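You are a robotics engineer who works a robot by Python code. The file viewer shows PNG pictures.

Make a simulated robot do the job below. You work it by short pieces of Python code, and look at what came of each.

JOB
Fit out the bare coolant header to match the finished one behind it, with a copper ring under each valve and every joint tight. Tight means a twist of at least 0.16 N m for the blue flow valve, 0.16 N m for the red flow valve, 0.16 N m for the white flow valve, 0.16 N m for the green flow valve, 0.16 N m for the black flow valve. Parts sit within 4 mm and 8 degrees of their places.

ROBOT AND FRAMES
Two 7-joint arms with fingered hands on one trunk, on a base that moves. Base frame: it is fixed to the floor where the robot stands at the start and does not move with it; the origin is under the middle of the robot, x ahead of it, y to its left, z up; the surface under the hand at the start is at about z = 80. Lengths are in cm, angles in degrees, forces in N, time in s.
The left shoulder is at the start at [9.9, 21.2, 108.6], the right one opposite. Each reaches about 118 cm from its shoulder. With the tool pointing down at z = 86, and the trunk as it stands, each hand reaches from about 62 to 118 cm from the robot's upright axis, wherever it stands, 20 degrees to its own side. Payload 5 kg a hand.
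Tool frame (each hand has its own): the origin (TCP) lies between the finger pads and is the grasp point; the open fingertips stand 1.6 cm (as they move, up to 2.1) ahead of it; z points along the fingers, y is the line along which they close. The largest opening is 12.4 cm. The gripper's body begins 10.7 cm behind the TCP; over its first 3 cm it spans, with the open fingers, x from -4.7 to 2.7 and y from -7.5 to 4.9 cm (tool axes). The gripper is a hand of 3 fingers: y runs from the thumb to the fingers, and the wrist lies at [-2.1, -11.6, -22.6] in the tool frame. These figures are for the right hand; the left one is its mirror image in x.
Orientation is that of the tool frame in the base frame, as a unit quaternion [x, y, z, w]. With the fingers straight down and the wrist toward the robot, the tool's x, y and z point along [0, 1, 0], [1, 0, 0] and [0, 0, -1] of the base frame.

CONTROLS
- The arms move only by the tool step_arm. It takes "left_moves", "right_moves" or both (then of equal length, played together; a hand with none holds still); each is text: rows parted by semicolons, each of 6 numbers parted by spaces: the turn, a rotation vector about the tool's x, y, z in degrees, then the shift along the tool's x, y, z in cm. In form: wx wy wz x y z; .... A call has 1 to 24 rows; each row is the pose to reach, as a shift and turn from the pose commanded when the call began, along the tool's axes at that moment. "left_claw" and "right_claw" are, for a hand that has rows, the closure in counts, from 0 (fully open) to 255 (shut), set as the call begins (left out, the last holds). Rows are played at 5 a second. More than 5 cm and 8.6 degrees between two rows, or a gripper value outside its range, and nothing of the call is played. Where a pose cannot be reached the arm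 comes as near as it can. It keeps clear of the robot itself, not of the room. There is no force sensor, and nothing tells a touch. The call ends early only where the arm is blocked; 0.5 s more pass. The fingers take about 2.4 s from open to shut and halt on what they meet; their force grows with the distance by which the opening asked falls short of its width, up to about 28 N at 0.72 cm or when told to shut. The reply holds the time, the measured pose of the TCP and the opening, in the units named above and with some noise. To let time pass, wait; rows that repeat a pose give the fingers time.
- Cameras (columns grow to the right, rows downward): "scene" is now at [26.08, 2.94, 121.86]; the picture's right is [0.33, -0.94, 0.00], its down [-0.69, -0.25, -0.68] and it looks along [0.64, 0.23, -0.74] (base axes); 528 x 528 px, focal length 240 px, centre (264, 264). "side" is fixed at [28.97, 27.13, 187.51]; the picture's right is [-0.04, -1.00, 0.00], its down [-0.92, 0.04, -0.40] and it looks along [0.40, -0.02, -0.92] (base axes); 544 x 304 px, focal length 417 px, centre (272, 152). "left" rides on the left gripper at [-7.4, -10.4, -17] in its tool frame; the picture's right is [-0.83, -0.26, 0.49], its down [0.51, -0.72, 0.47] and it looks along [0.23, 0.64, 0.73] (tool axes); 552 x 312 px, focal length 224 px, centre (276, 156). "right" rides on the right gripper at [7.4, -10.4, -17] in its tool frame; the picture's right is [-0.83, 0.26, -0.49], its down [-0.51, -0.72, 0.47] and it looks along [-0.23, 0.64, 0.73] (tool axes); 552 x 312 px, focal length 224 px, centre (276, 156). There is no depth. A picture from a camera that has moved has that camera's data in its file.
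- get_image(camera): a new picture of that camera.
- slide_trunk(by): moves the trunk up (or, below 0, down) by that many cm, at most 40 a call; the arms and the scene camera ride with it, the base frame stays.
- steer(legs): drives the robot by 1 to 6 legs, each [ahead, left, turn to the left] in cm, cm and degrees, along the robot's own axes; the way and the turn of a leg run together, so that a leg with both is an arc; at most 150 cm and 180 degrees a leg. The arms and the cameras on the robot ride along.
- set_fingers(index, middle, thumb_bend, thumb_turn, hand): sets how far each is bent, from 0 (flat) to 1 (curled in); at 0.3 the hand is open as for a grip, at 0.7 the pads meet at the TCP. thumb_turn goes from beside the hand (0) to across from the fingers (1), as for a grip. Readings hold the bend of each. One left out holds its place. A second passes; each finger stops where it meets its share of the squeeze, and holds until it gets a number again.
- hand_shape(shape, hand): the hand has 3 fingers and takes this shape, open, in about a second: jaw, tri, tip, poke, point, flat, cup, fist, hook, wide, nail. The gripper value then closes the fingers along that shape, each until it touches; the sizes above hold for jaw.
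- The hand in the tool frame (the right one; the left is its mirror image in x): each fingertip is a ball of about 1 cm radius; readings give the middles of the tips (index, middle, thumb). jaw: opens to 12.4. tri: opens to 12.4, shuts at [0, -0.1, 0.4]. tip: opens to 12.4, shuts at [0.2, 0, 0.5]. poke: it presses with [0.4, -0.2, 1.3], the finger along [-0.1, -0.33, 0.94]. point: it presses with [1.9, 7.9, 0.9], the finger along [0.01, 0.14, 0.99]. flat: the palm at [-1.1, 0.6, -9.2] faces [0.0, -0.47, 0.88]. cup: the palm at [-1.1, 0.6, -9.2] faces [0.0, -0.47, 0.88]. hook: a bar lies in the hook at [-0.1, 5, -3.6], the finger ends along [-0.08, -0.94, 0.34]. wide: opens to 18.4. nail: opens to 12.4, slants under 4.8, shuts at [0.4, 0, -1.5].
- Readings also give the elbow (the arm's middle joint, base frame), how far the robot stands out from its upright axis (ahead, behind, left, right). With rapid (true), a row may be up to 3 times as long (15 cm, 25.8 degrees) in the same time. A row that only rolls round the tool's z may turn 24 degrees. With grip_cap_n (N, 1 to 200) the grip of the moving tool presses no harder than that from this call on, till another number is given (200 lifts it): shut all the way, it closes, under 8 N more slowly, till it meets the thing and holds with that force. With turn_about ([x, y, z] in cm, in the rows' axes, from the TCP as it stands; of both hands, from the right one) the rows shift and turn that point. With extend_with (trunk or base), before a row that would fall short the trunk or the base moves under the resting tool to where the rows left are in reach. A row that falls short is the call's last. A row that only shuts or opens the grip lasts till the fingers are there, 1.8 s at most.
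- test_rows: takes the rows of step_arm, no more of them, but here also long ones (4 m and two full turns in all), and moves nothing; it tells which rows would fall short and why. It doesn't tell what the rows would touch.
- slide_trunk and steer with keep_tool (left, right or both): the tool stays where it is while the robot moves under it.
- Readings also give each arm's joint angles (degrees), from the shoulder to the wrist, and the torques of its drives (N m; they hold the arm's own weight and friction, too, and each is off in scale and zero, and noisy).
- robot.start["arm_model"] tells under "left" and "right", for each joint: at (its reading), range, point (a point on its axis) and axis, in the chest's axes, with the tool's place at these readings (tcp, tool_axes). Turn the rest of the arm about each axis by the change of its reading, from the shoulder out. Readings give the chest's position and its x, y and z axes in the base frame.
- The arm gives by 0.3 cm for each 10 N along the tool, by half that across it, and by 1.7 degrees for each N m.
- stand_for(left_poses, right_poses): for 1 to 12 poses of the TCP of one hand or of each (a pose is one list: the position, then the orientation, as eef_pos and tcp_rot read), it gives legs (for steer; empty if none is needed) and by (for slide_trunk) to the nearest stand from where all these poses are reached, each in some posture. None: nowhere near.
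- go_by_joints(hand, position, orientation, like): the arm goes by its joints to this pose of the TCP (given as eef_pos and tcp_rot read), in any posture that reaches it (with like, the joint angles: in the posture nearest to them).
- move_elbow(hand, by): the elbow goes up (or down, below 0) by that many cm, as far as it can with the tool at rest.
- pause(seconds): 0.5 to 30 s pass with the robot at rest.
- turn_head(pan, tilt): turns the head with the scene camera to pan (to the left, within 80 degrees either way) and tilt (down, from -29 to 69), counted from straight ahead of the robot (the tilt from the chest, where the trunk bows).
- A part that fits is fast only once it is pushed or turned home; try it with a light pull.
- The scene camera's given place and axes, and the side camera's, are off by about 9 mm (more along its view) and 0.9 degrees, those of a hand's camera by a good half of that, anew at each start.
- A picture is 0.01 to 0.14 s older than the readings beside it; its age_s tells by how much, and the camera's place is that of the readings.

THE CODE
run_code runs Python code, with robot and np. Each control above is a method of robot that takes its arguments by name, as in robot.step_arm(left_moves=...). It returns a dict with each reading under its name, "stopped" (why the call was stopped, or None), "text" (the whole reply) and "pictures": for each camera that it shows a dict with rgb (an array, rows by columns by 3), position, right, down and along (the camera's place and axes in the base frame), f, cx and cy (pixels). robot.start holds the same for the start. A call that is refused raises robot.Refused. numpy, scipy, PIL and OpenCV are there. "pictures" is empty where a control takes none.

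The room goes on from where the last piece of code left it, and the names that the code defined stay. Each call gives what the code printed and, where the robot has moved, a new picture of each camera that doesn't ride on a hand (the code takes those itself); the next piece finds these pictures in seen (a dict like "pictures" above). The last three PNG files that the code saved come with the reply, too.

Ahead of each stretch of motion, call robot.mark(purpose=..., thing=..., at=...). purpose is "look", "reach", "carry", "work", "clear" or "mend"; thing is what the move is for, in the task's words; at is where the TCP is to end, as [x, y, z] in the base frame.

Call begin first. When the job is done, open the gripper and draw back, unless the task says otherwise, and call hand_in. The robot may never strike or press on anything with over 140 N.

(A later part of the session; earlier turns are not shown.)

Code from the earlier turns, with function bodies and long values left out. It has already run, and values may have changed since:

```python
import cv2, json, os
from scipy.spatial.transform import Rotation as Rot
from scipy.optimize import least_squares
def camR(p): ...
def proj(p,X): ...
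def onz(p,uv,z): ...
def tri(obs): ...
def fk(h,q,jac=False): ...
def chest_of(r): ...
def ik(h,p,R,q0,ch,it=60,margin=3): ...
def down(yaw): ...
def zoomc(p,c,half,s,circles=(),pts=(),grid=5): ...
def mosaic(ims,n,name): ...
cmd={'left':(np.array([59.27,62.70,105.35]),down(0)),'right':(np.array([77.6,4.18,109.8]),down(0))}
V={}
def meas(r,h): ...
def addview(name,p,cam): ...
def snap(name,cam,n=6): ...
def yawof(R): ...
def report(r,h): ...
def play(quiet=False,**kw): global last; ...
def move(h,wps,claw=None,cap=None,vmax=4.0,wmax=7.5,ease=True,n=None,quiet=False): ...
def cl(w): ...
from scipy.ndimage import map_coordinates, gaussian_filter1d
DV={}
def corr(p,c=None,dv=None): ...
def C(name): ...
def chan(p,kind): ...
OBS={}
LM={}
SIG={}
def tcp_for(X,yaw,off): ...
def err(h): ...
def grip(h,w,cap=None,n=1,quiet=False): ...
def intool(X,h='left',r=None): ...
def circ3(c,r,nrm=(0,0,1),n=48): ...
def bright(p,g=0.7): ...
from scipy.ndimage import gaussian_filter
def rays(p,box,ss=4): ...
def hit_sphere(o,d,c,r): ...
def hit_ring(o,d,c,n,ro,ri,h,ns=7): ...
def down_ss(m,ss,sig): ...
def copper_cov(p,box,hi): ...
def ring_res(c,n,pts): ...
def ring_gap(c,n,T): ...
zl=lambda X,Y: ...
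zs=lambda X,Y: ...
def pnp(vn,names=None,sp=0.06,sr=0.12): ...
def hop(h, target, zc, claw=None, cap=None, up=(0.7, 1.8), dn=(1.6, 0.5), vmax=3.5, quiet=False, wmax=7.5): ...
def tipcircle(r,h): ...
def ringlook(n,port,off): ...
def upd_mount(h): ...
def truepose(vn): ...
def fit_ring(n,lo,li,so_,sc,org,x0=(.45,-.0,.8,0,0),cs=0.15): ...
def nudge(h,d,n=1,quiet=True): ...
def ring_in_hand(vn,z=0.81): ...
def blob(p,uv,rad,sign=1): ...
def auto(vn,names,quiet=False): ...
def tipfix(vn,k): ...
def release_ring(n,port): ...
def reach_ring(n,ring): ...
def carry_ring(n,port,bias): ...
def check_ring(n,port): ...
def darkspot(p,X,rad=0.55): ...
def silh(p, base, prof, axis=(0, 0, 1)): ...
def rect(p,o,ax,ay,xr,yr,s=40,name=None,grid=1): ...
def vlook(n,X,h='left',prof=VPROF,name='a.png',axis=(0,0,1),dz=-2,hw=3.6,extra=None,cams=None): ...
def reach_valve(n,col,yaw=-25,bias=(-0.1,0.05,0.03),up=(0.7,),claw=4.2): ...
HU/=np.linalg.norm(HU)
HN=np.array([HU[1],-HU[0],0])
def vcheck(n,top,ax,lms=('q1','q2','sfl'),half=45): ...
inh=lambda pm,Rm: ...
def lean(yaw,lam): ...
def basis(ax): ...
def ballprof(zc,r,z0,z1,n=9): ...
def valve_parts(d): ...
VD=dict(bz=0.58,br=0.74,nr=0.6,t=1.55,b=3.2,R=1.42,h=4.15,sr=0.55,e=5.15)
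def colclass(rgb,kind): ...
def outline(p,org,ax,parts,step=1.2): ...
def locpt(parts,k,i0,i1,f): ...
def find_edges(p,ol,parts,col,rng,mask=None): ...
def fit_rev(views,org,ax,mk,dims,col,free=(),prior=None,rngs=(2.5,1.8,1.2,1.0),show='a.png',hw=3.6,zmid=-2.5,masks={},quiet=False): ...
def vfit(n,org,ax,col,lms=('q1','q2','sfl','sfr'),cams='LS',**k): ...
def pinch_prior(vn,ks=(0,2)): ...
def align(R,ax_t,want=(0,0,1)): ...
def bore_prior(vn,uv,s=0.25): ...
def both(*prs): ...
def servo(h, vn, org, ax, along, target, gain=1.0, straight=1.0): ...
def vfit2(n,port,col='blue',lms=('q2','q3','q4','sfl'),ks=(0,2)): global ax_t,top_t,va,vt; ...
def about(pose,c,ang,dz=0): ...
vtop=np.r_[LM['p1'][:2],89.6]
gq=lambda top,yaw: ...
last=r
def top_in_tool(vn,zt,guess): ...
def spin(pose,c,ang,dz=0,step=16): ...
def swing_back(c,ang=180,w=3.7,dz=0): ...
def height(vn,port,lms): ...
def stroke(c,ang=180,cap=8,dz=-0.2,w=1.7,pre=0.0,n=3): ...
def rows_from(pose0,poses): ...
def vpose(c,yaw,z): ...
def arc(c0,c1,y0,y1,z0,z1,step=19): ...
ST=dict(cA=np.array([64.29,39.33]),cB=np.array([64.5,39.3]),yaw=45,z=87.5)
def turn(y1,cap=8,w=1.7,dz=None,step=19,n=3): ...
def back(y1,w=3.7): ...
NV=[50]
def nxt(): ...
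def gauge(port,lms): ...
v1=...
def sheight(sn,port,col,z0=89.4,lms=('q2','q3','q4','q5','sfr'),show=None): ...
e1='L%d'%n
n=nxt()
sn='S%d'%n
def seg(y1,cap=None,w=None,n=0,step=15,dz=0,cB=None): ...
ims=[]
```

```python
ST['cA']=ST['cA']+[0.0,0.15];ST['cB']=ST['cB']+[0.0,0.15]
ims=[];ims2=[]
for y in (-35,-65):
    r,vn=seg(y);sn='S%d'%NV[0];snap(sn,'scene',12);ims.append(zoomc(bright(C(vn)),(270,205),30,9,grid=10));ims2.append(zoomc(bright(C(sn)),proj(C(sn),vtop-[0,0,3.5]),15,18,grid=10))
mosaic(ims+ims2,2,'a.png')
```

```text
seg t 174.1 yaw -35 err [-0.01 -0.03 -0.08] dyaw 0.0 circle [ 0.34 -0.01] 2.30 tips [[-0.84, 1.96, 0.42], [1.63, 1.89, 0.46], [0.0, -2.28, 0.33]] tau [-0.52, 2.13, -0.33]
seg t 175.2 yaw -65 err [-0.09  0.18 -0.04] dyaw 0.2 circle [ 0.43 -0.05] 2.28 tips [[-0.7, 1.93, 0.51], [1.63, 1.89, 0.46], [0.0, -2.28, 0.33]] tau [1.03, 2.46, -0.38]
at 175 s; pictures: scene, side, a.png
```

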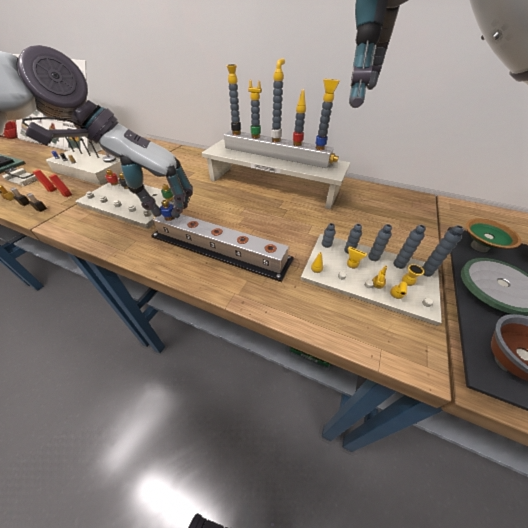

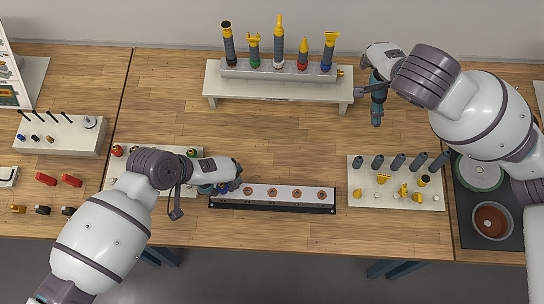

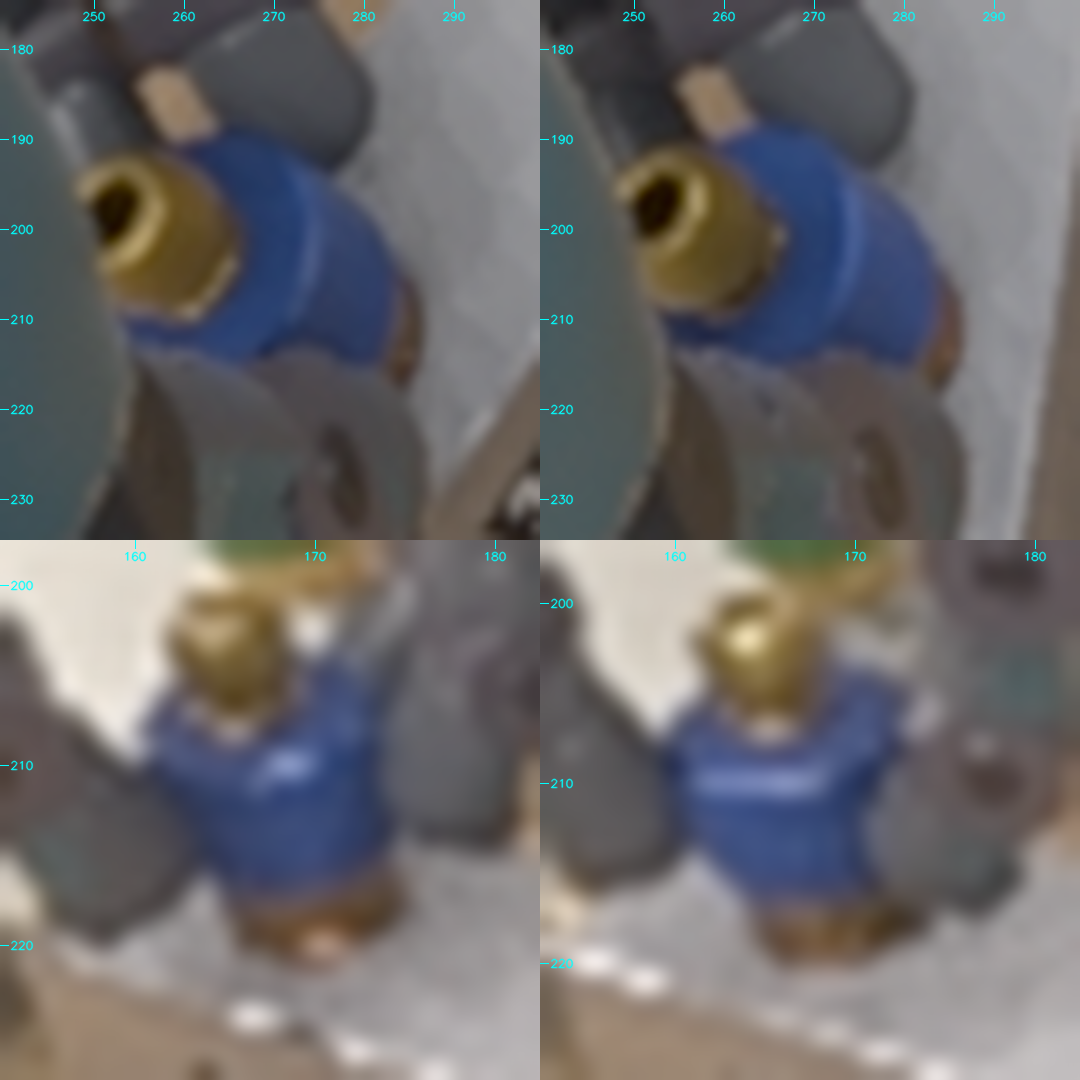

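```python
ims=[]
for y in (-110,-160):
    r,vn=seg(y,cap=18,w=1.3,n=2 if y==-110 else 0,step=12);ims.append(zoomc(bright(C(vn)),(270,205),30,9,grid=10))
    if r['left_fingertips'][2][0]<-0.5: break
mosaic(ims,2,'a.png')
```

```text
seg t 177.0 yaw -110 err [-0.33  0.14 -0.06] dyaw 0.2 circle [ 0.5  -0.03] 2.21 tips [[-0.93, 1.66, 0.41], [1.61, 1.88, 0.38], [-0.47, -2.01, 0.23]] tau [2.39, 3.42, -0.79]
seg t 178.6 yaw -160 err [-0.3   0.33 -0.16] dyaw 0.2 circle [ 0.72 -0.28] 2.28 tips [[-0.77, 1.44, 0.43], [1.62, 1.81, 0.37], [-1.3, -1.33, 0.22]] tau [3.83, 2.62, -0.7]
at 179 s; pictures: scene, side, a.png
```

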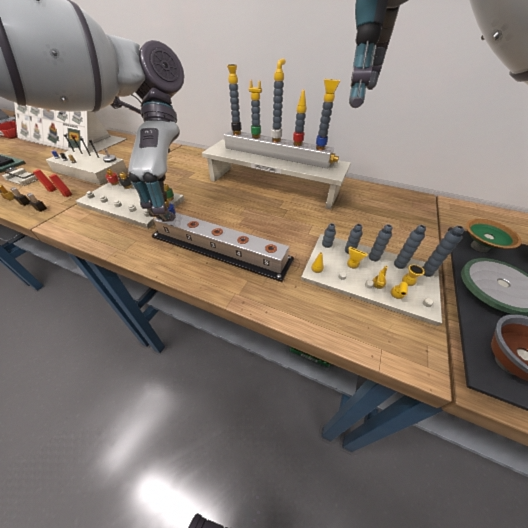

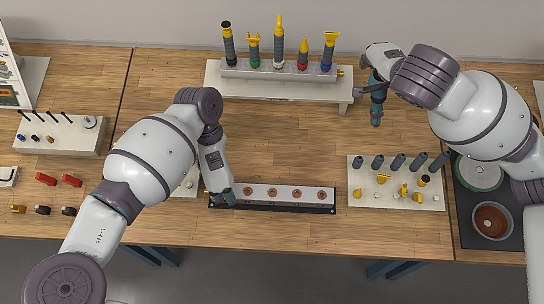

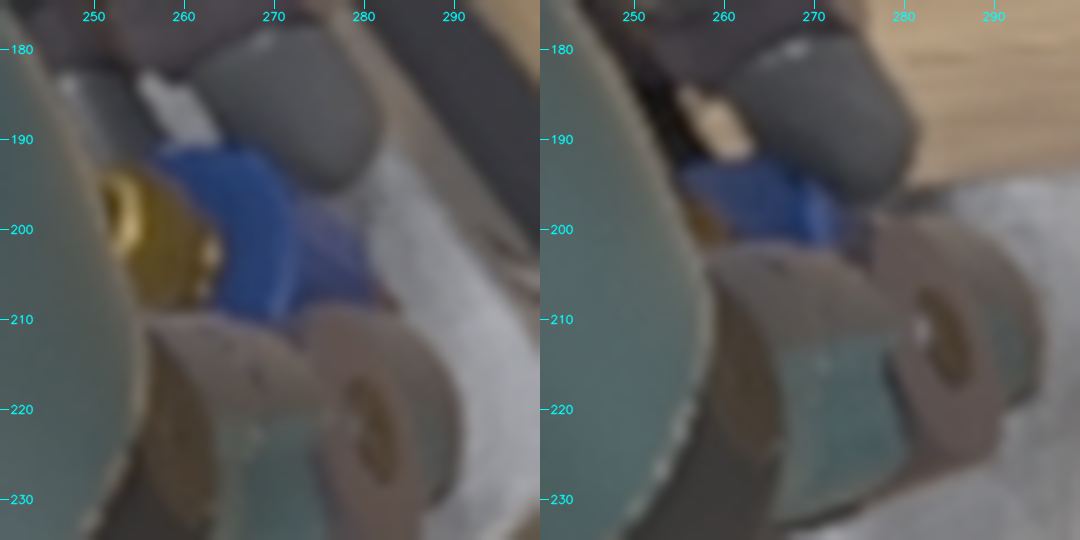

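```python
tau_load=np.array(last['left_joint torques']);q_load=np.array(last['left_joint angles'])
r=play(left=[cmd['left']]*2,left_claw=cl(3.7),grip_cap_n=20);tau_free=np.array(r['left_joint torques'])
def wrench(h,q,dtau,r):
    ch=chest_of(r);p,R,J,_=fk(h,q,True);Jm=J.copy();Jm[:3]/=100;s=np.array([1.5,1.2,0.9,0.7,0.25,0.25,0.1])
    A=np.vstack([(Jm.T/s[:,None]),np.diag([1/30,1/30,1/30,1/0.15,1/0.15,1/0.6])@np.block([[R.T,np.zeros((3,3))],[np.zeros((3,3)),R.T]])]);b=np.r_[dtau/s,np.zeros(6)]
    w=np.linalg.lstsq(A,b,rcond=None)[0];cov=np.linalg.inv(A.T@A);T=np.block([[R.T,np.zeros((3,3))],[np.zeros((3,3)),R.T]]);return T@w,np.sqrt(np.diag(T@cov@T.T))
print('wrench applied by the hand, tool axes',*wrench('left',q_load,tau_load-tau_free,r))
n=nxt();snap('L%d'%n,'left');pm,Rm=truepose('L%d'%n);print('top in tool',top_in_tool('L%d'%n,pm[2]-89.2,[0.5,-0.2]))
for vn in [v for v in V if v[0]=='L' and int(v[1:])>=56]:
    pm,Rm=truepose(vn);c_=V[vn]['cmd']['left'];t=top_in_tool(vn,c_[0][2]-89.2,[0.3,-0.1]);print(vn,'yaw %.0f'%yawof(Rm),t,'centre in cmd frame',(c_[0]+c_[1]@t)[:2],V[vn]['r']['left_fingertips'][2])
```

```text
t 180.2 left pos [64.2  39.7  87.06] yaw -160.0 err [-0.1   0.08 -0.07] [-0.13 -0.19  0.04] w 3.62 bend [0.58, 0.58, 0.58, 1.0] stop None
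    tips [[-0.85, 2.84, 0.52], [1.44, 2.77, 0.51], [0.08, -2.98, 0.38]] q [-20.3, 124.2, 48.3, 93.1, 134.6, -100.6, -132.4] tau [53.47, 10.25, 9.53, -4.34, 1.3, -1.42, 0.08]
wrench applied by the hand, tool axes [17.15 -3.79  2.43 -0.05  0.09 -0.18] [0.98 1.11 1.46 0.15 0.14 0.14]
top in tool [ 0.23 -0.15 -2.02]
L56 yaw 90 [ 0.25 -0.11 -2.05] centre in cmd frame [64.5  39.24] [-0.03, -2.93, 0.44]
L57 yaw 0 [ 0.39 -0.08 -2.07] centre in cmd frame [64.42 39.35] [-0.37, -2.12, 0.34]
L58 yaw -35 [ 0.3  -0.12 -2.07] centre in cmd frame [64.39 39.44] [0.0, -2.28, 0.33]
L59 yaw -65 [ 0.24 -0.08 -2.07] centre in cmd frame [64.39 39.39] [0.0, -2.28, 0.33]
L60 yaw -110 [ 0.46  0.04 -2.07] centre in cmd frame [64.57 39.23] [-0.47, -2.01, 0.23]
L61 yaw -160 [-0.22  0.34 -2.07] centre in cmd frame [63.9 39.7] [-1.3, -1.33, 0.22]
L62 yaw -160 [ 0.2  -0.19 -2.07] centre in cmd frame [64.55 39.49] [0.08, -2.98, 0.38]
at 180 s; pictures: scene, side
```

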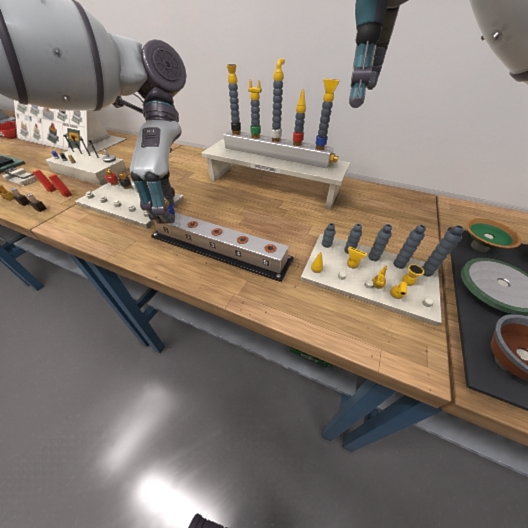

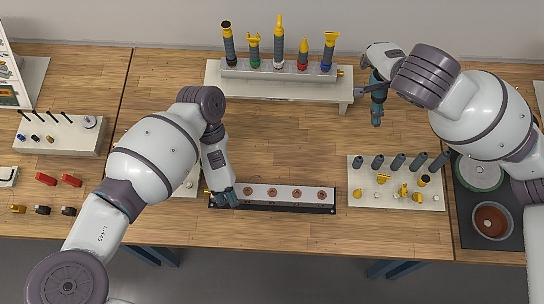

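```python
CT={'yaw':[-170,-110,-50,0,90],'x':[64.55,64.46,64.39,64.42,64.5],'y':[39.49,39.45,39.42,39.35,39.24]}
def cen(y): return np.array([np.interp(y,CT['yaw'],CT['x']),np.interp(y,CT['yaw'],CT['y'])])
def vp(y,z,xo): return (np.r_[cen(y),z]-down(y)@[xo,-0.05,0],down(y))
def arc2(y0,y1,z0,z1,x0,x1,step):
    n=int(np.ceil(abs(y1-y0)/step+1));w=np.ones(n);w[0]=0.5;w[-1]=0.5
    return [vp(y0+(y1-y0)*f,z0+(z1-z0)*f,x0+(x1-x0)*f) for f in np.cumsum(w)/w.sum()]
ST.update(yaw=-160,xo=0.3)
def go(y1,xo=None,w=None,cap=None,n=0,step=19,dz=0,pic=True):
    xo=ST['xo'] if xo is None else xo
    rows=[vp(ST['yaw'],ST['z'],ST['xo'])]*n+(arc2(ST['yaw'],y1,ST['z'],ST['z']+dz,ST['xo'],xo,step) if y1!=ST['yaw'] else [])
    r=play(left=rows,left_claw=None if w is None else (cl(w) if w>0 else 255),grip_cap_n=cap,quiet=True);ST.update(yaw=y1,xo=xo,z=ST['z']+dz)
    vn=None;t=''
    if pic:
        vn='L%d'%nxt();snap(vn,'left');t=top_in_tool(vn,-2.05,[xo,-0.05])[:2]
    print(vn,'t %.1f'%r['t'],'yaw',y1,'err',err('left'),'top',t,'tips',r['left_fingertips'],'tau',r['left_joint torques'][4:]);return vn
vs=[go(30,xo=0.05,step=22)]
for y in (-50,-120):
    vs.append(go(y,w=1.7,cap=9,n=3 if y==-50 else 0,dz=-0.02))
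    if last['left_fingertips'][2][0]<-0.35: break
mosaic([zoomc(bright(C(v)),(270,205),30,9,grid=10) for v in vs],3,'a.png')
```

```text
L63 t 183.1 yaw 30 err [0.01 0.22 0.01] top [-0.01 -0.23] tips [[-0.85, 2.84, 0.52], [1.44, 2.77, 0.51], [-0.05, -2.88, 0.42]] tau [-1.2, 0.23, -0.03]
L64 t 186.0 yaw -50 err [-0.04  0.08  0.06] top [ 0.04 -0.08] tips [[-0.79, 2.15, 0.56], [1.58, 1.77, 0.38], [-0.03, -2.27, 0.34]] tau [0.27, 2.71, -0.3]
L65 t 187.5 yaw -120 err [-0.16  0.11 -0.02] top [0.15 0.05] tips [[-0.79, 2.15, 0.56], [1.59, 1.89, 0.42], [0.02, -2.24, 0.41]] tau [2.0, 0.47, -0.29]
at 187 s; pictures: scene, side, a.png
```

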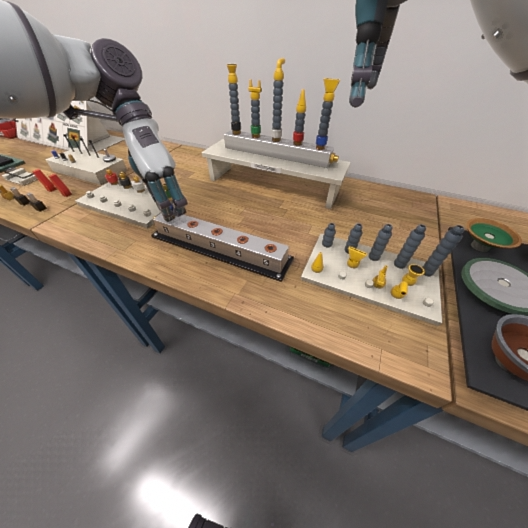

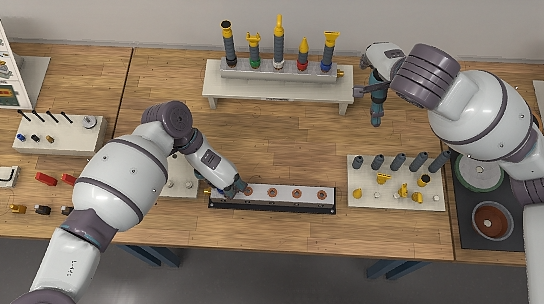

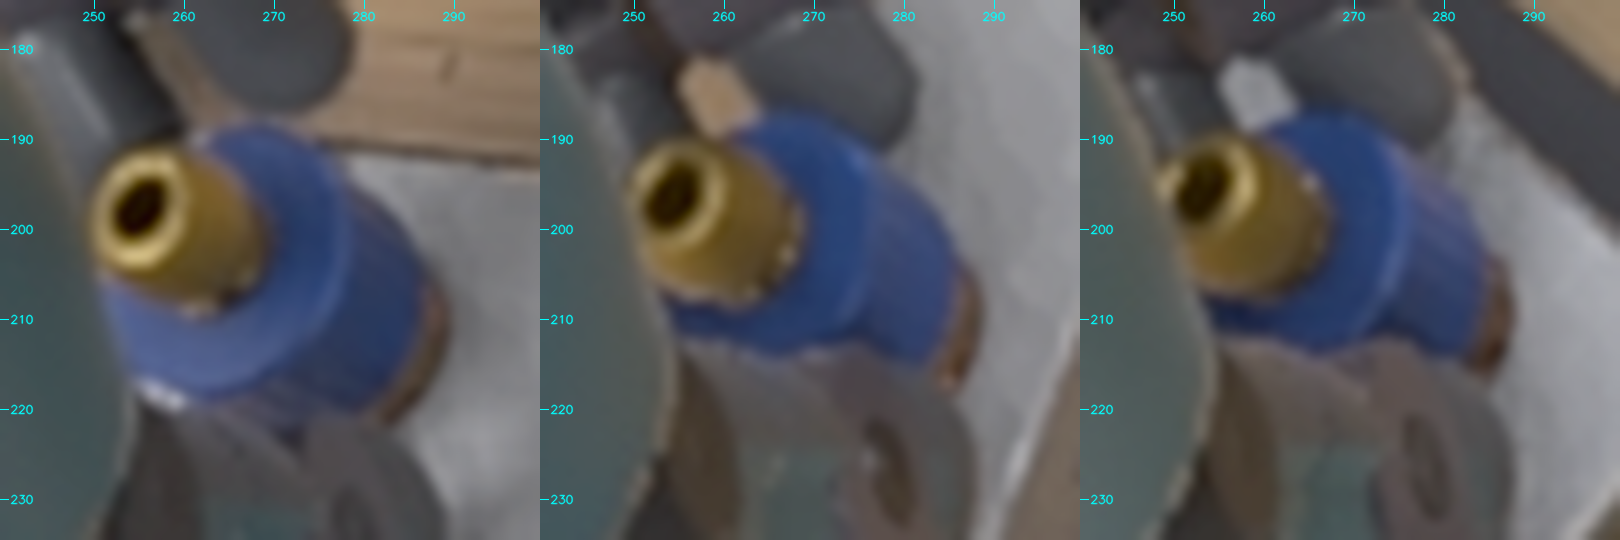

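```python
v1=go(-170,dz=-0.01)
v2=go(90,w=3.7,cap=20,n=2,step=22)
sn='S%d'%NV[0];snap(sn,'scene',12);print('height',sheight(sn,'p1','blue',89.0,show='b.png'))
# pattern: header top from its edges, valve body from the outline fit
ims=[zoomc(bright(C(v)),c,h,s,grid=10) for v,c,h,s in[('L36',(390,35),25,11),('L2',(150,60),25,11),('L29',(185,35),25,11)]]
mosaic(ims,3,'a.png')
```

```text
L66 t 188.8 yaw -170 err [-0.04  0.15 -0.  ] top [0.22 0.04] tips [[-0.76, 2.03, 0.5], [1.43, 1.92, 0.43], [0.02, -2.24, 0.41]] tau [1.47, -0.76, -0.22]
L67 t 193.8 yaw 90 err [-0.08 -0.04 -0.1 ] top [0.05 0.13] tips [[-0.96, 2.82, 0.45], [1.46, 2.85, 0.53], [0.05, -2.98, 0.35]] tau [-0.79, -1.27, 0.09]
height 89.092
at 194 s; pictures: scene, side, b.png, a.png
```

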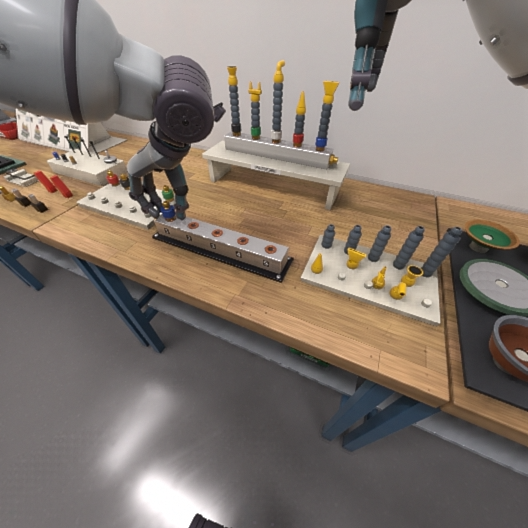

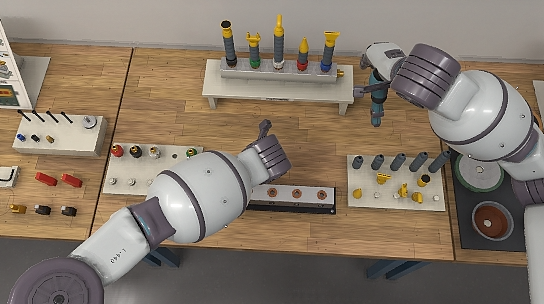

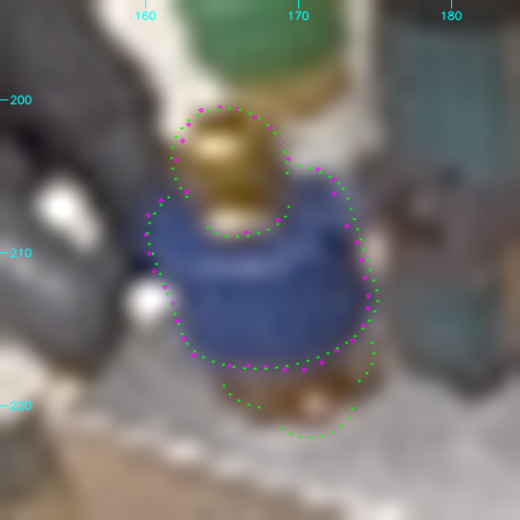

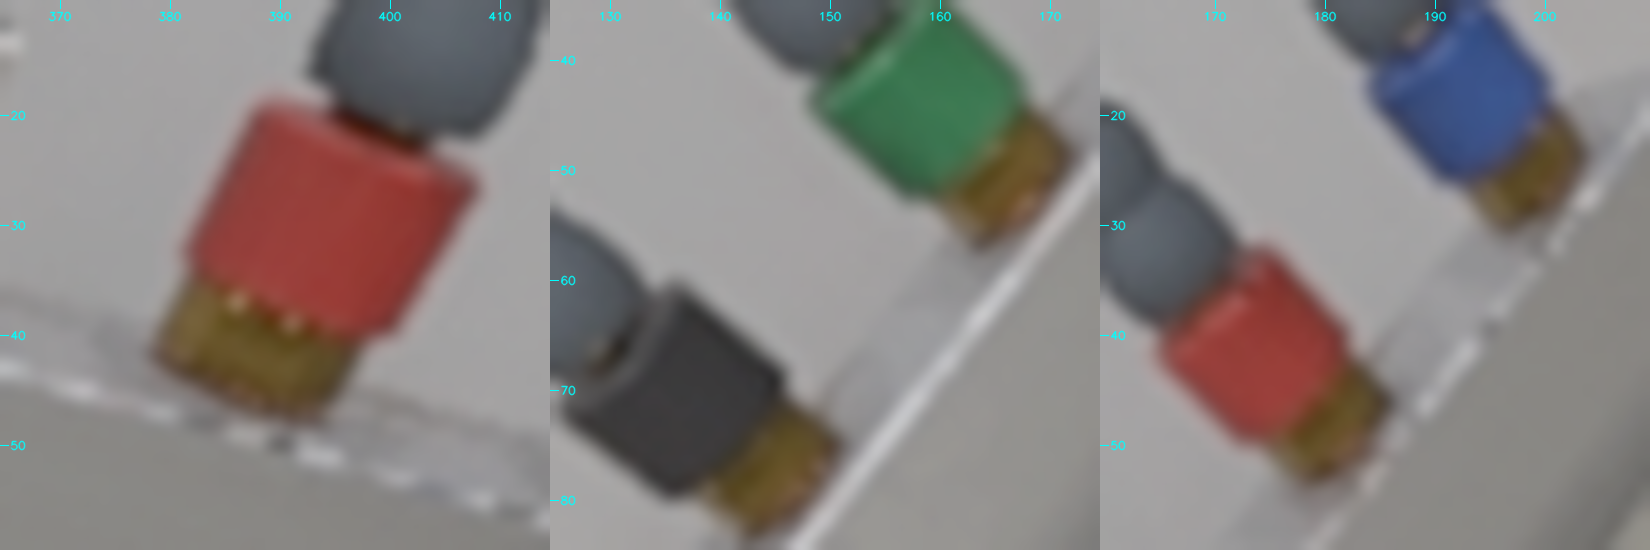

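```python
def register(ref,vn,pts,rad):
    # affine map ref->vn from the header around the given base points
    a=C(ref);b=C(vn);A=gaussian_filter(chan(a,'gray'),0.6);B=gaussian_filter(chan(b,'gray'),0.6)
    Y,X=np.mgrid[:A.shape[0],:A.shape[1]];m=np.zeros(A.shape,bool)
    for P in pts: u=proj(a,P);m|=np.hypot(X-u[0],Y-u[1])<rad
    U=np.c_[X[m],Y[m]].astype(float);ua=proj(a,np.array(pts));ub=proj(b,np.array(pts));c=ua.mean(0);t0=(ub-ua).mean(0)
    W=lambda x,U:U+x[:2]+(U-c)@x[2:6].reshape(2,2).T/100
    def f(x): w=W(x,U);return np.r_[(map_coordinates(B,[w[:,1],w[:,0]],order=1)*x[6]+x[7]-A[m]),x[2:6]*20]
    so=least_squares(f,np.r_[t0,0,0,0,0,1,0],loss='soft_l1',f_scale=5,diff_step=None,x_scale=[1,1,1,1,1,1,0.1,10]);return lambda U:W(so.x,np.atleast_2d(U))
def centroid(p,c,rad,kind):
    I=chan(p,kind);Y,X=np.mgrid[:I.shape[0],:I.shape[1]];m=np.hypot(X-c[0],Y-c[1])<rad;w=np.clip(I/np.percentile(I[m],85)-0.15,0,0.6)*m;return np.array([(w*X).sum(),(w*Y).sum()])/w.sum()
Ss=[v for v in V if v[0]=='S' and int(v[1:])>=54];print(Ss)
HP=[LM['p1']-HN*2.3+[0,0,-1.5],LM['p2']-HN*2.3+[0,0,-1.5],LM['p3']-HN*2.3+[0,0,-1.5],LM['q2'],LM['q3'],LM['sfl']]
ref=Ss[0];u0=proj(C(ref),np.r_[LM['p1'][:2],86.8]);blue=lambda R,G,B:B-0.5*(R+G)
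ims=[]
for vn in (Ss[0],Ss[1],Ss[-1]):
    Wm=register(ref,vn,HP,6);u=Wm(u0)[0];print(vn,u,centroid(C(vn),u,9,blue)-u)
    Yg,Xg=np.mgrid[197:227:1/18,155:185:1/18];w=Wm(np.c_[Xg.ravel(),Yg.ravel()]).reshape(*Xg.shape,2).astype(np.float32);im=cv2.remap(bright(C(vn))['rgb'],w[...,0],w[...,1],cv2.INTER_LANCZOS4);im[::90,::4]=(0,255,0);ims.append(im)
mosaic(ims,3,'a.png')
```

```text
['S54', 'S56', 'S58', 'S59', 'S67']
S54 [167.8  210.95] [-0.26  0.92]
S56 [167.6  210.42] [-0.49  1.45]
S67 [167.74 210.63] [-0.47  1.19]
at 194 s; pictures: a.png
```

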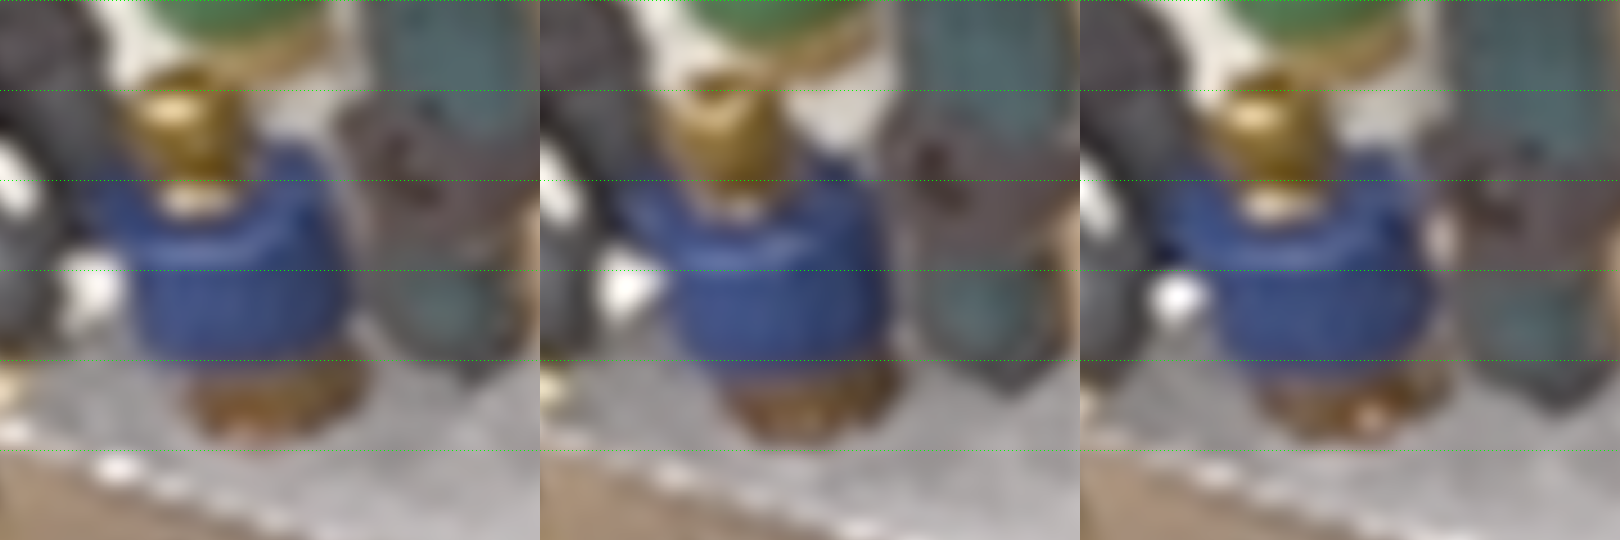

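```python
TZ=80.08
def woodmask(p):
    im=p['rgb'].astype(np.float32);R,G,B=im[...,0],im[...,1],im[...,2];S=R+G+B+1
    m=((R-B)/S>0.085)&((R-B)/S<0.24)&((R-G)/S>0.03)&((R-G)/S<0.11)&((G-B)/S<0.135)&(S>200)
    return cv2.erode(cv2.morphologyEx(m.astype(np.uint8),cv2.MORPH_CLOSE,np.ones((2,2))),np.ones((7,7)))>0
def hp(p): g=chan(p,'gray');return (gaussian_filter(g,0.8)-gaussian_filter(g,4))/(gaussian_filter(g,4)+10)
def photo(vn,ref,sp=0.1,sr=0.15,quiet=True):
    a=C(ref);A=hp(a);B=hp(V[vn]);ma=woodmask(a);mb=woodmask(V[vn]);Y,X=np.nonzero(ma);k=(X>4)&(Y>4)&(X<A.shape[1]-5)&(Y<A.shape[0]-5)&((X+Y)%2==0);X,Y=X[k],Y[k]
    d=np.stack([(X+.5-a['cx'])/a['f'],(Y+.5-a['cy'])/a['f'],np.ones(len(X))],1)@camR(a).T;P=a['position']+d*((TZ-a['position'][2])/d[:,2])[:,None]
    hn=(P-LM['p3'])@HN;hu=(P-LM['p3'])@HU
    k=(d[:,2]<-0.35)&(hn>-15)&(hn<28)&(hu>-50)&(hu<48)&~((np.abs(hn)<6)&(np.abs(hu)<19));u=proj(C(vn),P);k&=(u[:,0]>6)&(u[:,1]>6)&(u[:,0]<B.shape[1]-7)&(u[:,1]<B.shape[0]-7)
    k[k]&=mb[np.round(u[k,1]).astype(int),np.round(u[k,0]).astype(int)];P=P[k];va=A[Y[k],X[k]]
    def f(dv): u=proj(corr(V[vn],dv=dv/100),P);return np.r_[(map_coordinates(B,[u[:,1],u[:,0]],order=1)-va)/0.03,dv/100/np.array([sp]*3+[sr]*3)]
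    so=least_squares(f,DV.get(vn,np.zeros(6))*100+1e-3,loss='soft_l1',diff_step=None,jac=lambda x:np.stack([(f(x+0.5*e)-f(x-0.5*e)) for e in np.eye(6)],1),max_nfev=25);DV[vn]=so.x/100
    if not quiet: print(vn,'photo',len(P),DV[vn],'corr %.2f'%np.corrcoef(va,so.fun[:len(P)]*0.03+va)[0,1])
    return DV[vn]
def boreheight(vn,port,xy=None):
    p=C(vn);xy=LM[port][:2] if xy is None else xy;u=darkspot(p,np.r_[xy,89.3],0.55)
    zs=np.arange(88.3,90.2,0.002);pr=proj(p,np.c_[np.tile(xy,(len(zs),1)),zs]);d=np.linalg.norm(pr-u,axis=1);k=np.argmin(d);return round(zs[k],3),round(d[k],2)
OBS.pop(('L52','sbl'),None);OBS[('L52','vgreen')]=darkspot(C('L52'),LM['vgreen'],0.45);SIG[('L52','vgreen')]=0.4;pnp('L52',sp=0.08)
for vn in ['L52','L53','L54','L56','L67']:
    if vn!='L52': DV[vn]=np.zeros(6);photo(vn,'L52',quiet=False)
    o,a,_=fit_rev([vn],np.r_[LM['p1'][:2],89.2],[0,0,1],valve_parts,VD,'blue',prior=lambda o,a:np.r_[a[:2]/0.003,(o-LM['p1'])[:2]/0.005],show=None,quiet=True,rngs=(3,2,1.5,1))
    print(vn,boreheight(vn,'p1'),round(o[2],3))
```

```text
L52 (np.float64(89.454), np.float64(0.14)) 89.306
L53 photo 26927 [ 0.14 -0.06 -0.02  0.   -0.02 -0.09] corr 0.99
L53 (np.float64(89.292), np.float64(0.18)) 89.236
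L54 photo 26752 [ 0.2   0.04 -0.01 -0.   -0.04 -0.4 ] corr 0.99
L54 (np.float64(89.276), np.float64(0.11)) 89.098
L56 photo 26630 [ 0.08 -0.03  0.02 -0.08  0.14 -0.27] corr 0.99
L56 (np.float64(89.148), np.float64(0.13)) 88.971
L67 photo 26786 [ 0.07  0.04 -0.03 -0.04  0.09 -0.17] corr 0.99
L67 (np.float64(89.126), np.float64(0.31)) 88.971
at 194 s; pictures: none, as the robot has not moved
```

```python
def unwrap(vn,top,rows,a0,a1,s=6):
    p=C(vn);ang=np.radians(np.arange(a0,a1,1/s));out=[]
    for (z0,r0,z1,r1,n) in rows:
        f=np.linspace(0,1,n)[:,None];z=z0+(z1-z0)*f;r=r0+(r1-r0)*f;P=np.stack([top[0]+r*np.cos(ang),top[1]+r*np.sin(ang),top[2]+z+0*ang],-1)
        u=proj(p,P.reshape(-1,3)).reshape(n,-1,2).astype(np.float32);out.append(cv2.remap(p['rgb'].astype(np.float32),u[...,0],u[...,1],cv2.INTER_LANCZOS4))
    return np.vstack(out)
ims=[]
for vn,z in [('L53',89.2),('L54',89.1),('L56',88.98),('L67',88.97)]:
    ims.append(zoomc(bright(C(vn),0.6),proj(C(vn),np.r_[LM['p1'][:2],87]),22,9,grid=10))
mosaic(ims,4,'a.png');ims=[]
for vn,z in [('L53',89.2),('L54',89.1),('L56',88.98),('L67',88.97)]:
    im=unwrap(vn,np.r_[LM['p1'][:2],z],[(-1.5,1.44,-3.25,1.44,70),(-3.25,1.44,-4.3,1.25,40),(-4.3,1.25,-4.3,1.6,10)],-135,25,s=6);g_=im[:70].mean(2);g_=128+(g_-gaussian_filter1d(g_,40,axis=1))*20
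    ims.append(np.clip(np.vstack([np.repeat(g_[...,None],3,2),im[70:]*2]),0,255).astype(np.uint8))
mosaic(ims,1,'b.png')
```

```text
at 194 s; pictures: a.png, b.png
```

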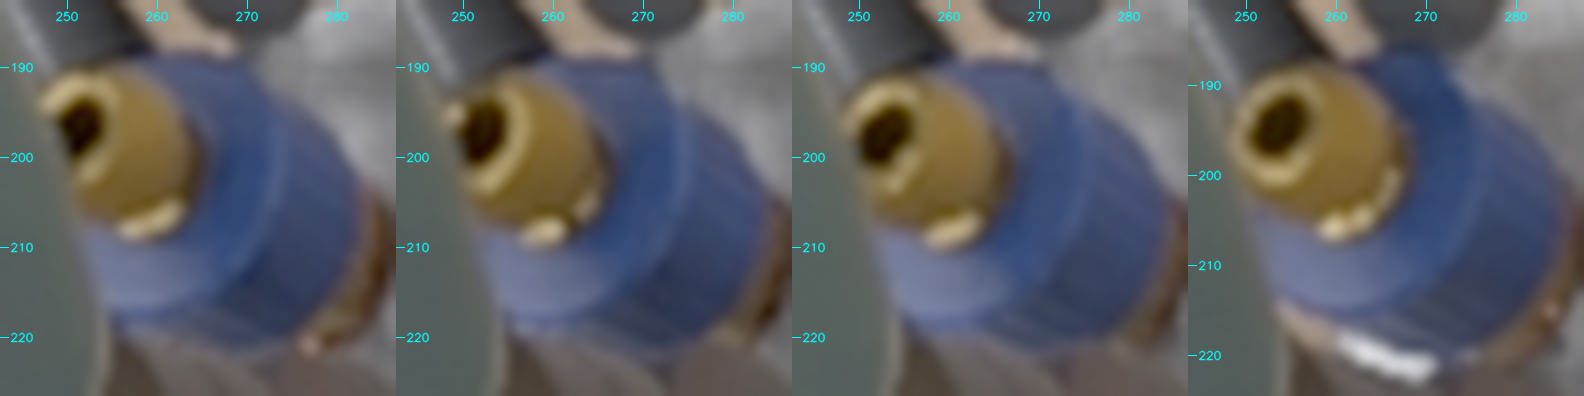

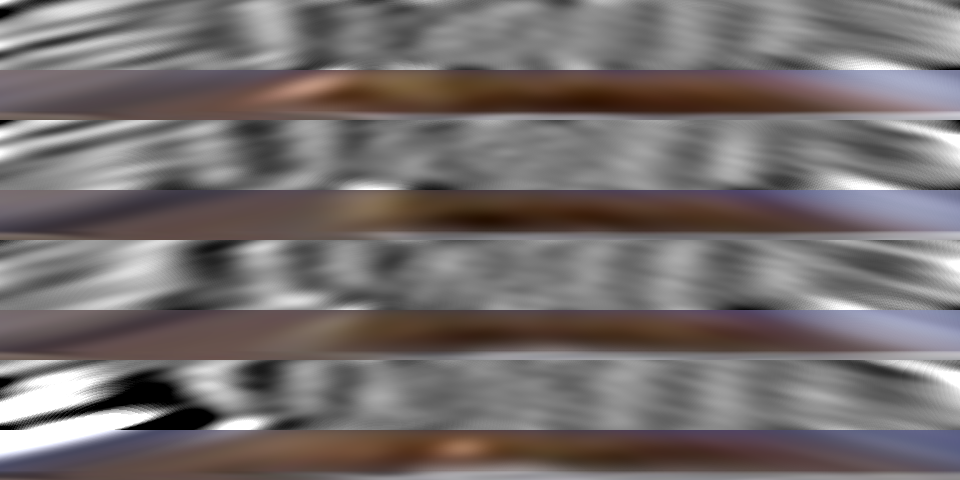

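```python
CT={'yaw':[-170,-110,-50,0,30,90],'x':[64.58,64.46,64.39,64.36,64.33,64.5],'y':[39.35,39.35,39.41,39.3,39.22,39.4]}
print(cmd['left'][0],vp(90,ST['z'],0.0)[0])
snap('L67b','left',16);snap('S67b','scene',16)
ST['xo']=-0.05
vs=[go(90,w=1.4,cap=16,n=5)];tau0=np.array(last['left_joint torques'])
vs.append(go(53,step=10));tau1=np.array(last['left_joint torques']);q1=np.array(last['left_joint angles'])
vs.append(go(53,w=3.7,cap=20,n=2));tau2=np.array(last['left_joint torques'])
print('wrench',*wrench('left',q1,tau1-tau2,last))
vs.append(go(90,step=15));snap('S%d'%NV[0],'scene',16)
mosaic([zoomc(bright(C(v),0.6),(270,205),24,8,grid=10) for v in ['L67b']+vs+['L67b']][:5]+[zoomc(bright(C(v),0.6),proj(C(v),np.r_[LM['p1'][:2],86]),12,16,grid=10) for v in('S67b','S%d'%NV[0])],4,'a.png')
```

```text
[64.55 39.29 87.08] [64.5  39.45 87.08]
L68 t 195.1 yaw 90 err [-0.06 -0.06 -0.09] top [0.03 0.04] tips [[-0.87, 1.96, 0.51], [1.5, 1.72, 0.41], [0.04, -2.22, 0.25]] tau [-1.21, -2.11, -0.04]
L69 t 196.6 yaw 53 err [ 0.15 -0.1  -0.  ] top [ 0.15 -0.03] tips [[-0.79, 1.9, 0.55], [1.64, 1.72, 0.42], [-0.67, -2.1, 0.31]] tau [-1.07, -1.9, -0.25]
L70 t 198.1 yaw 53 err [-0.01 -0.07 -0.02] top [-0.01 -0.02] tips [[-0.93, 2.86, 0.53], [1.59, 2.86, 0.51], [0.02, -3.03, 0.41]] tau [-1.27, -0.47, 0.16]
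wrench [ 6.84 -1.43 -3.26 -0.07 -0.03  0.22] [1.16 1.19 1.79 0.14 0.15 0.14]
L71 t 199.4 yaw 90 err [ 0.03  0.03 -0.09] top [ 0.01 -0.18] tips [[-0.93, 2.86, 0.53], [1.59, 2.86, 0.51], [0.01, -2.89, 0.41]] tau [-0.83, -1.32, -0.1]
at 199 s; pictures: scene, side, a.png
```

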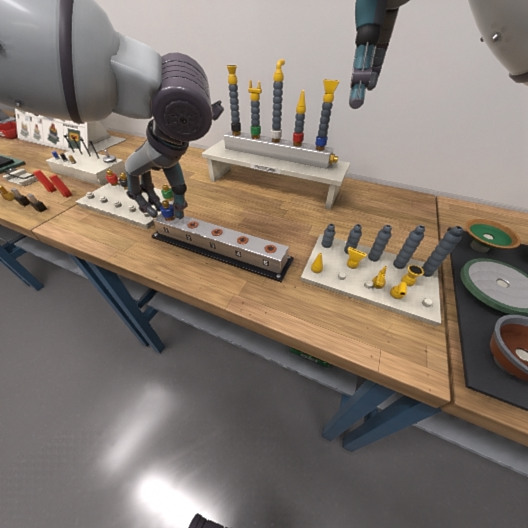

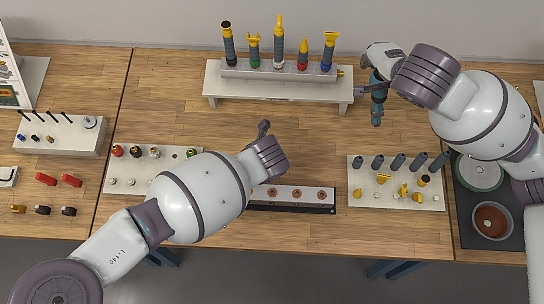

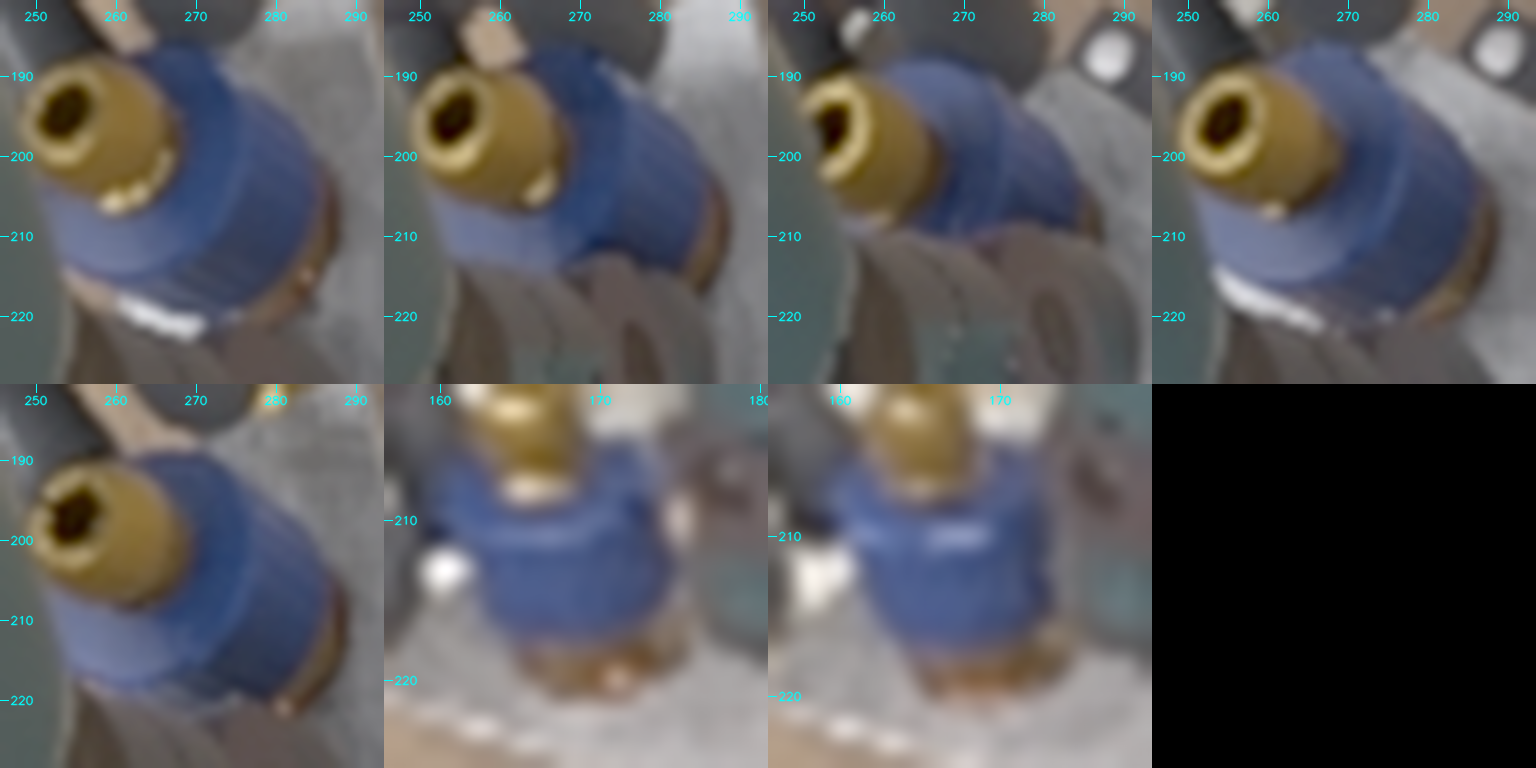

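```python
photo('L71','L52');print(boreheight('L71','p1'))
ch=chest_of(last);qc=np.array(last['left_joint angles']);print(qc,last['chest position'])
pa=(np.array([65.5,42,97]),down(20));qa=qc.copy()
for f in np.linspace(0,1,10)[1:]: qa,e=ik('left',cmd['left'][0]+(pa[0]-cmd['left'][0])*f,down(90-70*f),qa,ch)
gr=tcp_for(LM['vred']-[0,0,2.36],-25,[0.33,-0.05,0.45]);pb=(gr[0]+[-1.5,-1,12],gr[1])
qb,e=ik('left',*pb,[68,63,-13,93,77,-76,-15],ch);print(qa,qb,e)
for f in np.linspace(0,1,9):
    p_,R_=fk('left',qa+(qb-qa)*f);print(ch[0]+ch[1]@p_,'tool z',(ch[1]@R_)[:,2])
```

```text
(np.float64(89.102), np.float64(0.17))
[ -7.7 127.3  38.2 119.8  84.8 -97.  145.1] [8.9, -0.05, 107.48]
[ 11.55 103.65  37.46 124.69  72.93 -75.25  66.07] [ 90.03  65.92 -15.18  73.36  81.36 -90.26 -29.83] 0
[65.5 42.  97. ] tool z [ 0.  0. -1.]
[65.92 49.9  99.31] tool z [-0.    0.02 -1.  ]
[ 65.64  56.76 100.34] tool z [-0.02  0.03 -1.  ]
[ 65.32  62.29 100.16] tool z [-0.03  0.01 -1.  ]
[65.53 66.3  99.07] tool z [-0.05 -0.   -1.  ]
[66.62 68.76 97.56] tool z [-0.06 -0.02 -1.  ]
[68.73 69.73 96.19] tool z [-0.05 -0.03 -1.  ]
[71.81 69.36 95.47] tool z [-0.04 -0.02 -1.  ]
[75.6  67.87 95.84] tool z [-0.  0. -1.]
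at 199 s; pictures: none, as the robot has not moved
```

```python
robot.mark(purpose='clear',thing='blue flow valve',at=[64.8,40.5,96])
p0,R0=cmd['left'];r=move('left',[(p0+[0,0,3.8],down(78)),([64.8,40.5,96],down(45))],vmax=2.0,wmax=7.8,claw=cl(4.1))
qa=np.array(r['left_joint angles']);ch=chest_of(r);qb,e=ik('left',*pb,[68,63,-13,93,77,-76,-15],ch)
path=np.array([ch[0]+ch[1]@fk('left',qa+(qb-qa)*f)[0] for f in np.linspace(0,1,9)]);print(path)
if path[:,2].min()>93 and path[:,0].max()<80:
    robot.mark(purpose='reach',thing='red flow valve',at=list(gr[0]))
    r=robot.go_by_joints(hand='left',position=list(pb[0]),orientation=list(Rot.from_matrix(pb[1]).as_quat()),like=list(np.round(qb,1)));last=r;cmd['left']=(np.array(pb[0]),pb[1]);report(r,'left');print(r['left_elbow'],r['chest position'])
```

```text
t 201.2 left pos [64.59 40.55 95.89] yaw 44.8 err [-0.21  0.05 -0.11] [ 0.32 -0.13 -0.18] w 3.89 bend [0.57, 0.57, 0.57, 1.0] stop None
    tips [[-0.93, 2.86, 0.53], [1.59, 2.96, 0.52], [0.03, -3.07, 0.43]] q [8.1, 113.3, 37.1, 126.6, 72.3, -86.0, 97.1] tau [34.93, 18.34, 9.04, -5.19, -1.37, 0.25, 0.12]
[[ 64.76  40.47  96.05]
 [ 64.94  48.76  99.47]
 [ 64.18  56.12 101.32]
 [ 63.32  62.17 101.55]
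 [ 63.13  66.65 100.47]
 [ 64.14  69.42  98.66]
 [ 66.63  70.48  96.81]
 [ 70.55  69.91  95.66]
 [ 75.6   67.87  95.84]]
t 206.5 left pos [75.56 67.88 95.89] yaw -24.9 err [-0.05  0.01  0.05] [0.13 0.22 0.09] w 3.91 bend [0.57, 0.57, 0.57, 1.0] stop None
    tips [[-0.93, 2.86, 0.53], [1.59, 2.96, 0.52], [0.03, -3.07, 0.43]] q [90.0, 65.0, -13.7, 73.2, 79.9, -91.5, -30.0] tau [44.69, 19.24, 7.68, 5.43, 1.03, 1.53, 0.03]
[29.37, 63.78, 96.31] [8.91, -0.07, 107.43]
at 206 s; pictures: scene, side
```

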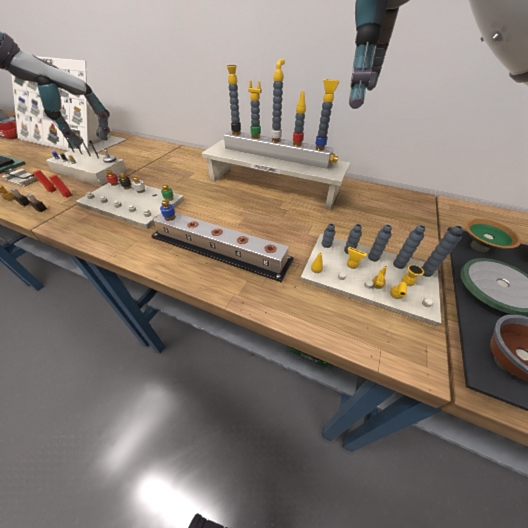

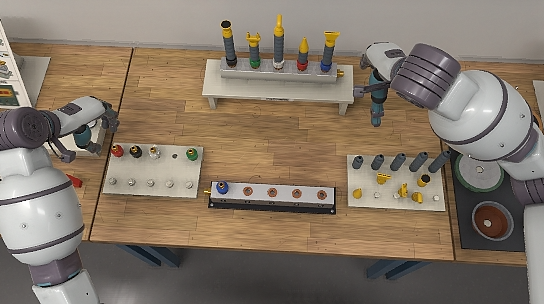

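```python
print('box corner',tri([(C('S0'),(101.3,180.3)),(C('D0'),(98,152))]),onz(C('S0'),(106.5,190.5),80.08),onz(C('S0'),(131,176),80.08))
def valve_at_grip(col):
    n=nxt();vn='L%d'%n;snap(vn,'left');top=LM['v'+col];pm,Rm=truepose(vn);t=top_in_tool(vn,pm[2]-top[2],[0.3,-0.05]);print(vn,'top in tool',t)
    snap('S%d'%n,'scene');vlook(n,pm+Rm@t);return t
r=move('left',[(gr[0]+[-0.2,-0.1,4],gr[1]),(gr[0]+[0.06,-0.05,0.02],gr[1])],vmax=2.2)
t=valve_at_grip('red')
```

```text
box corner (array([76.15, 73.71, 84.6 ]), [array([ 0.28, -0.13]), array([-0.18,  0.28])]) [77.34 75.64 80.08] [88.2  74.97 80.08]
t 208.2 left pos [77.13 69.02 83.81] yaw -24.9 err [-0.04  0.2  -0.05] [0.13 0.22 0.09] w 3.91 bend [0.57, 0.57, 0.57, 1.0] stop None
    tips [[-0.93, 2.86, 0.53], [1.59, 2.96, 0.52], [0.03, -3.07, 0.43]] q [78.9, 63.8, -12.8, 71.0, 80.9, -81.2, -35.0] tau [46.79, 24.48, 8.29, 5.3, 1.35, 1.52, 0.08]
L72 top in tool [-0.02 -0.07 -1.86]
at 208 s; pictures: scene, side, a.png
```

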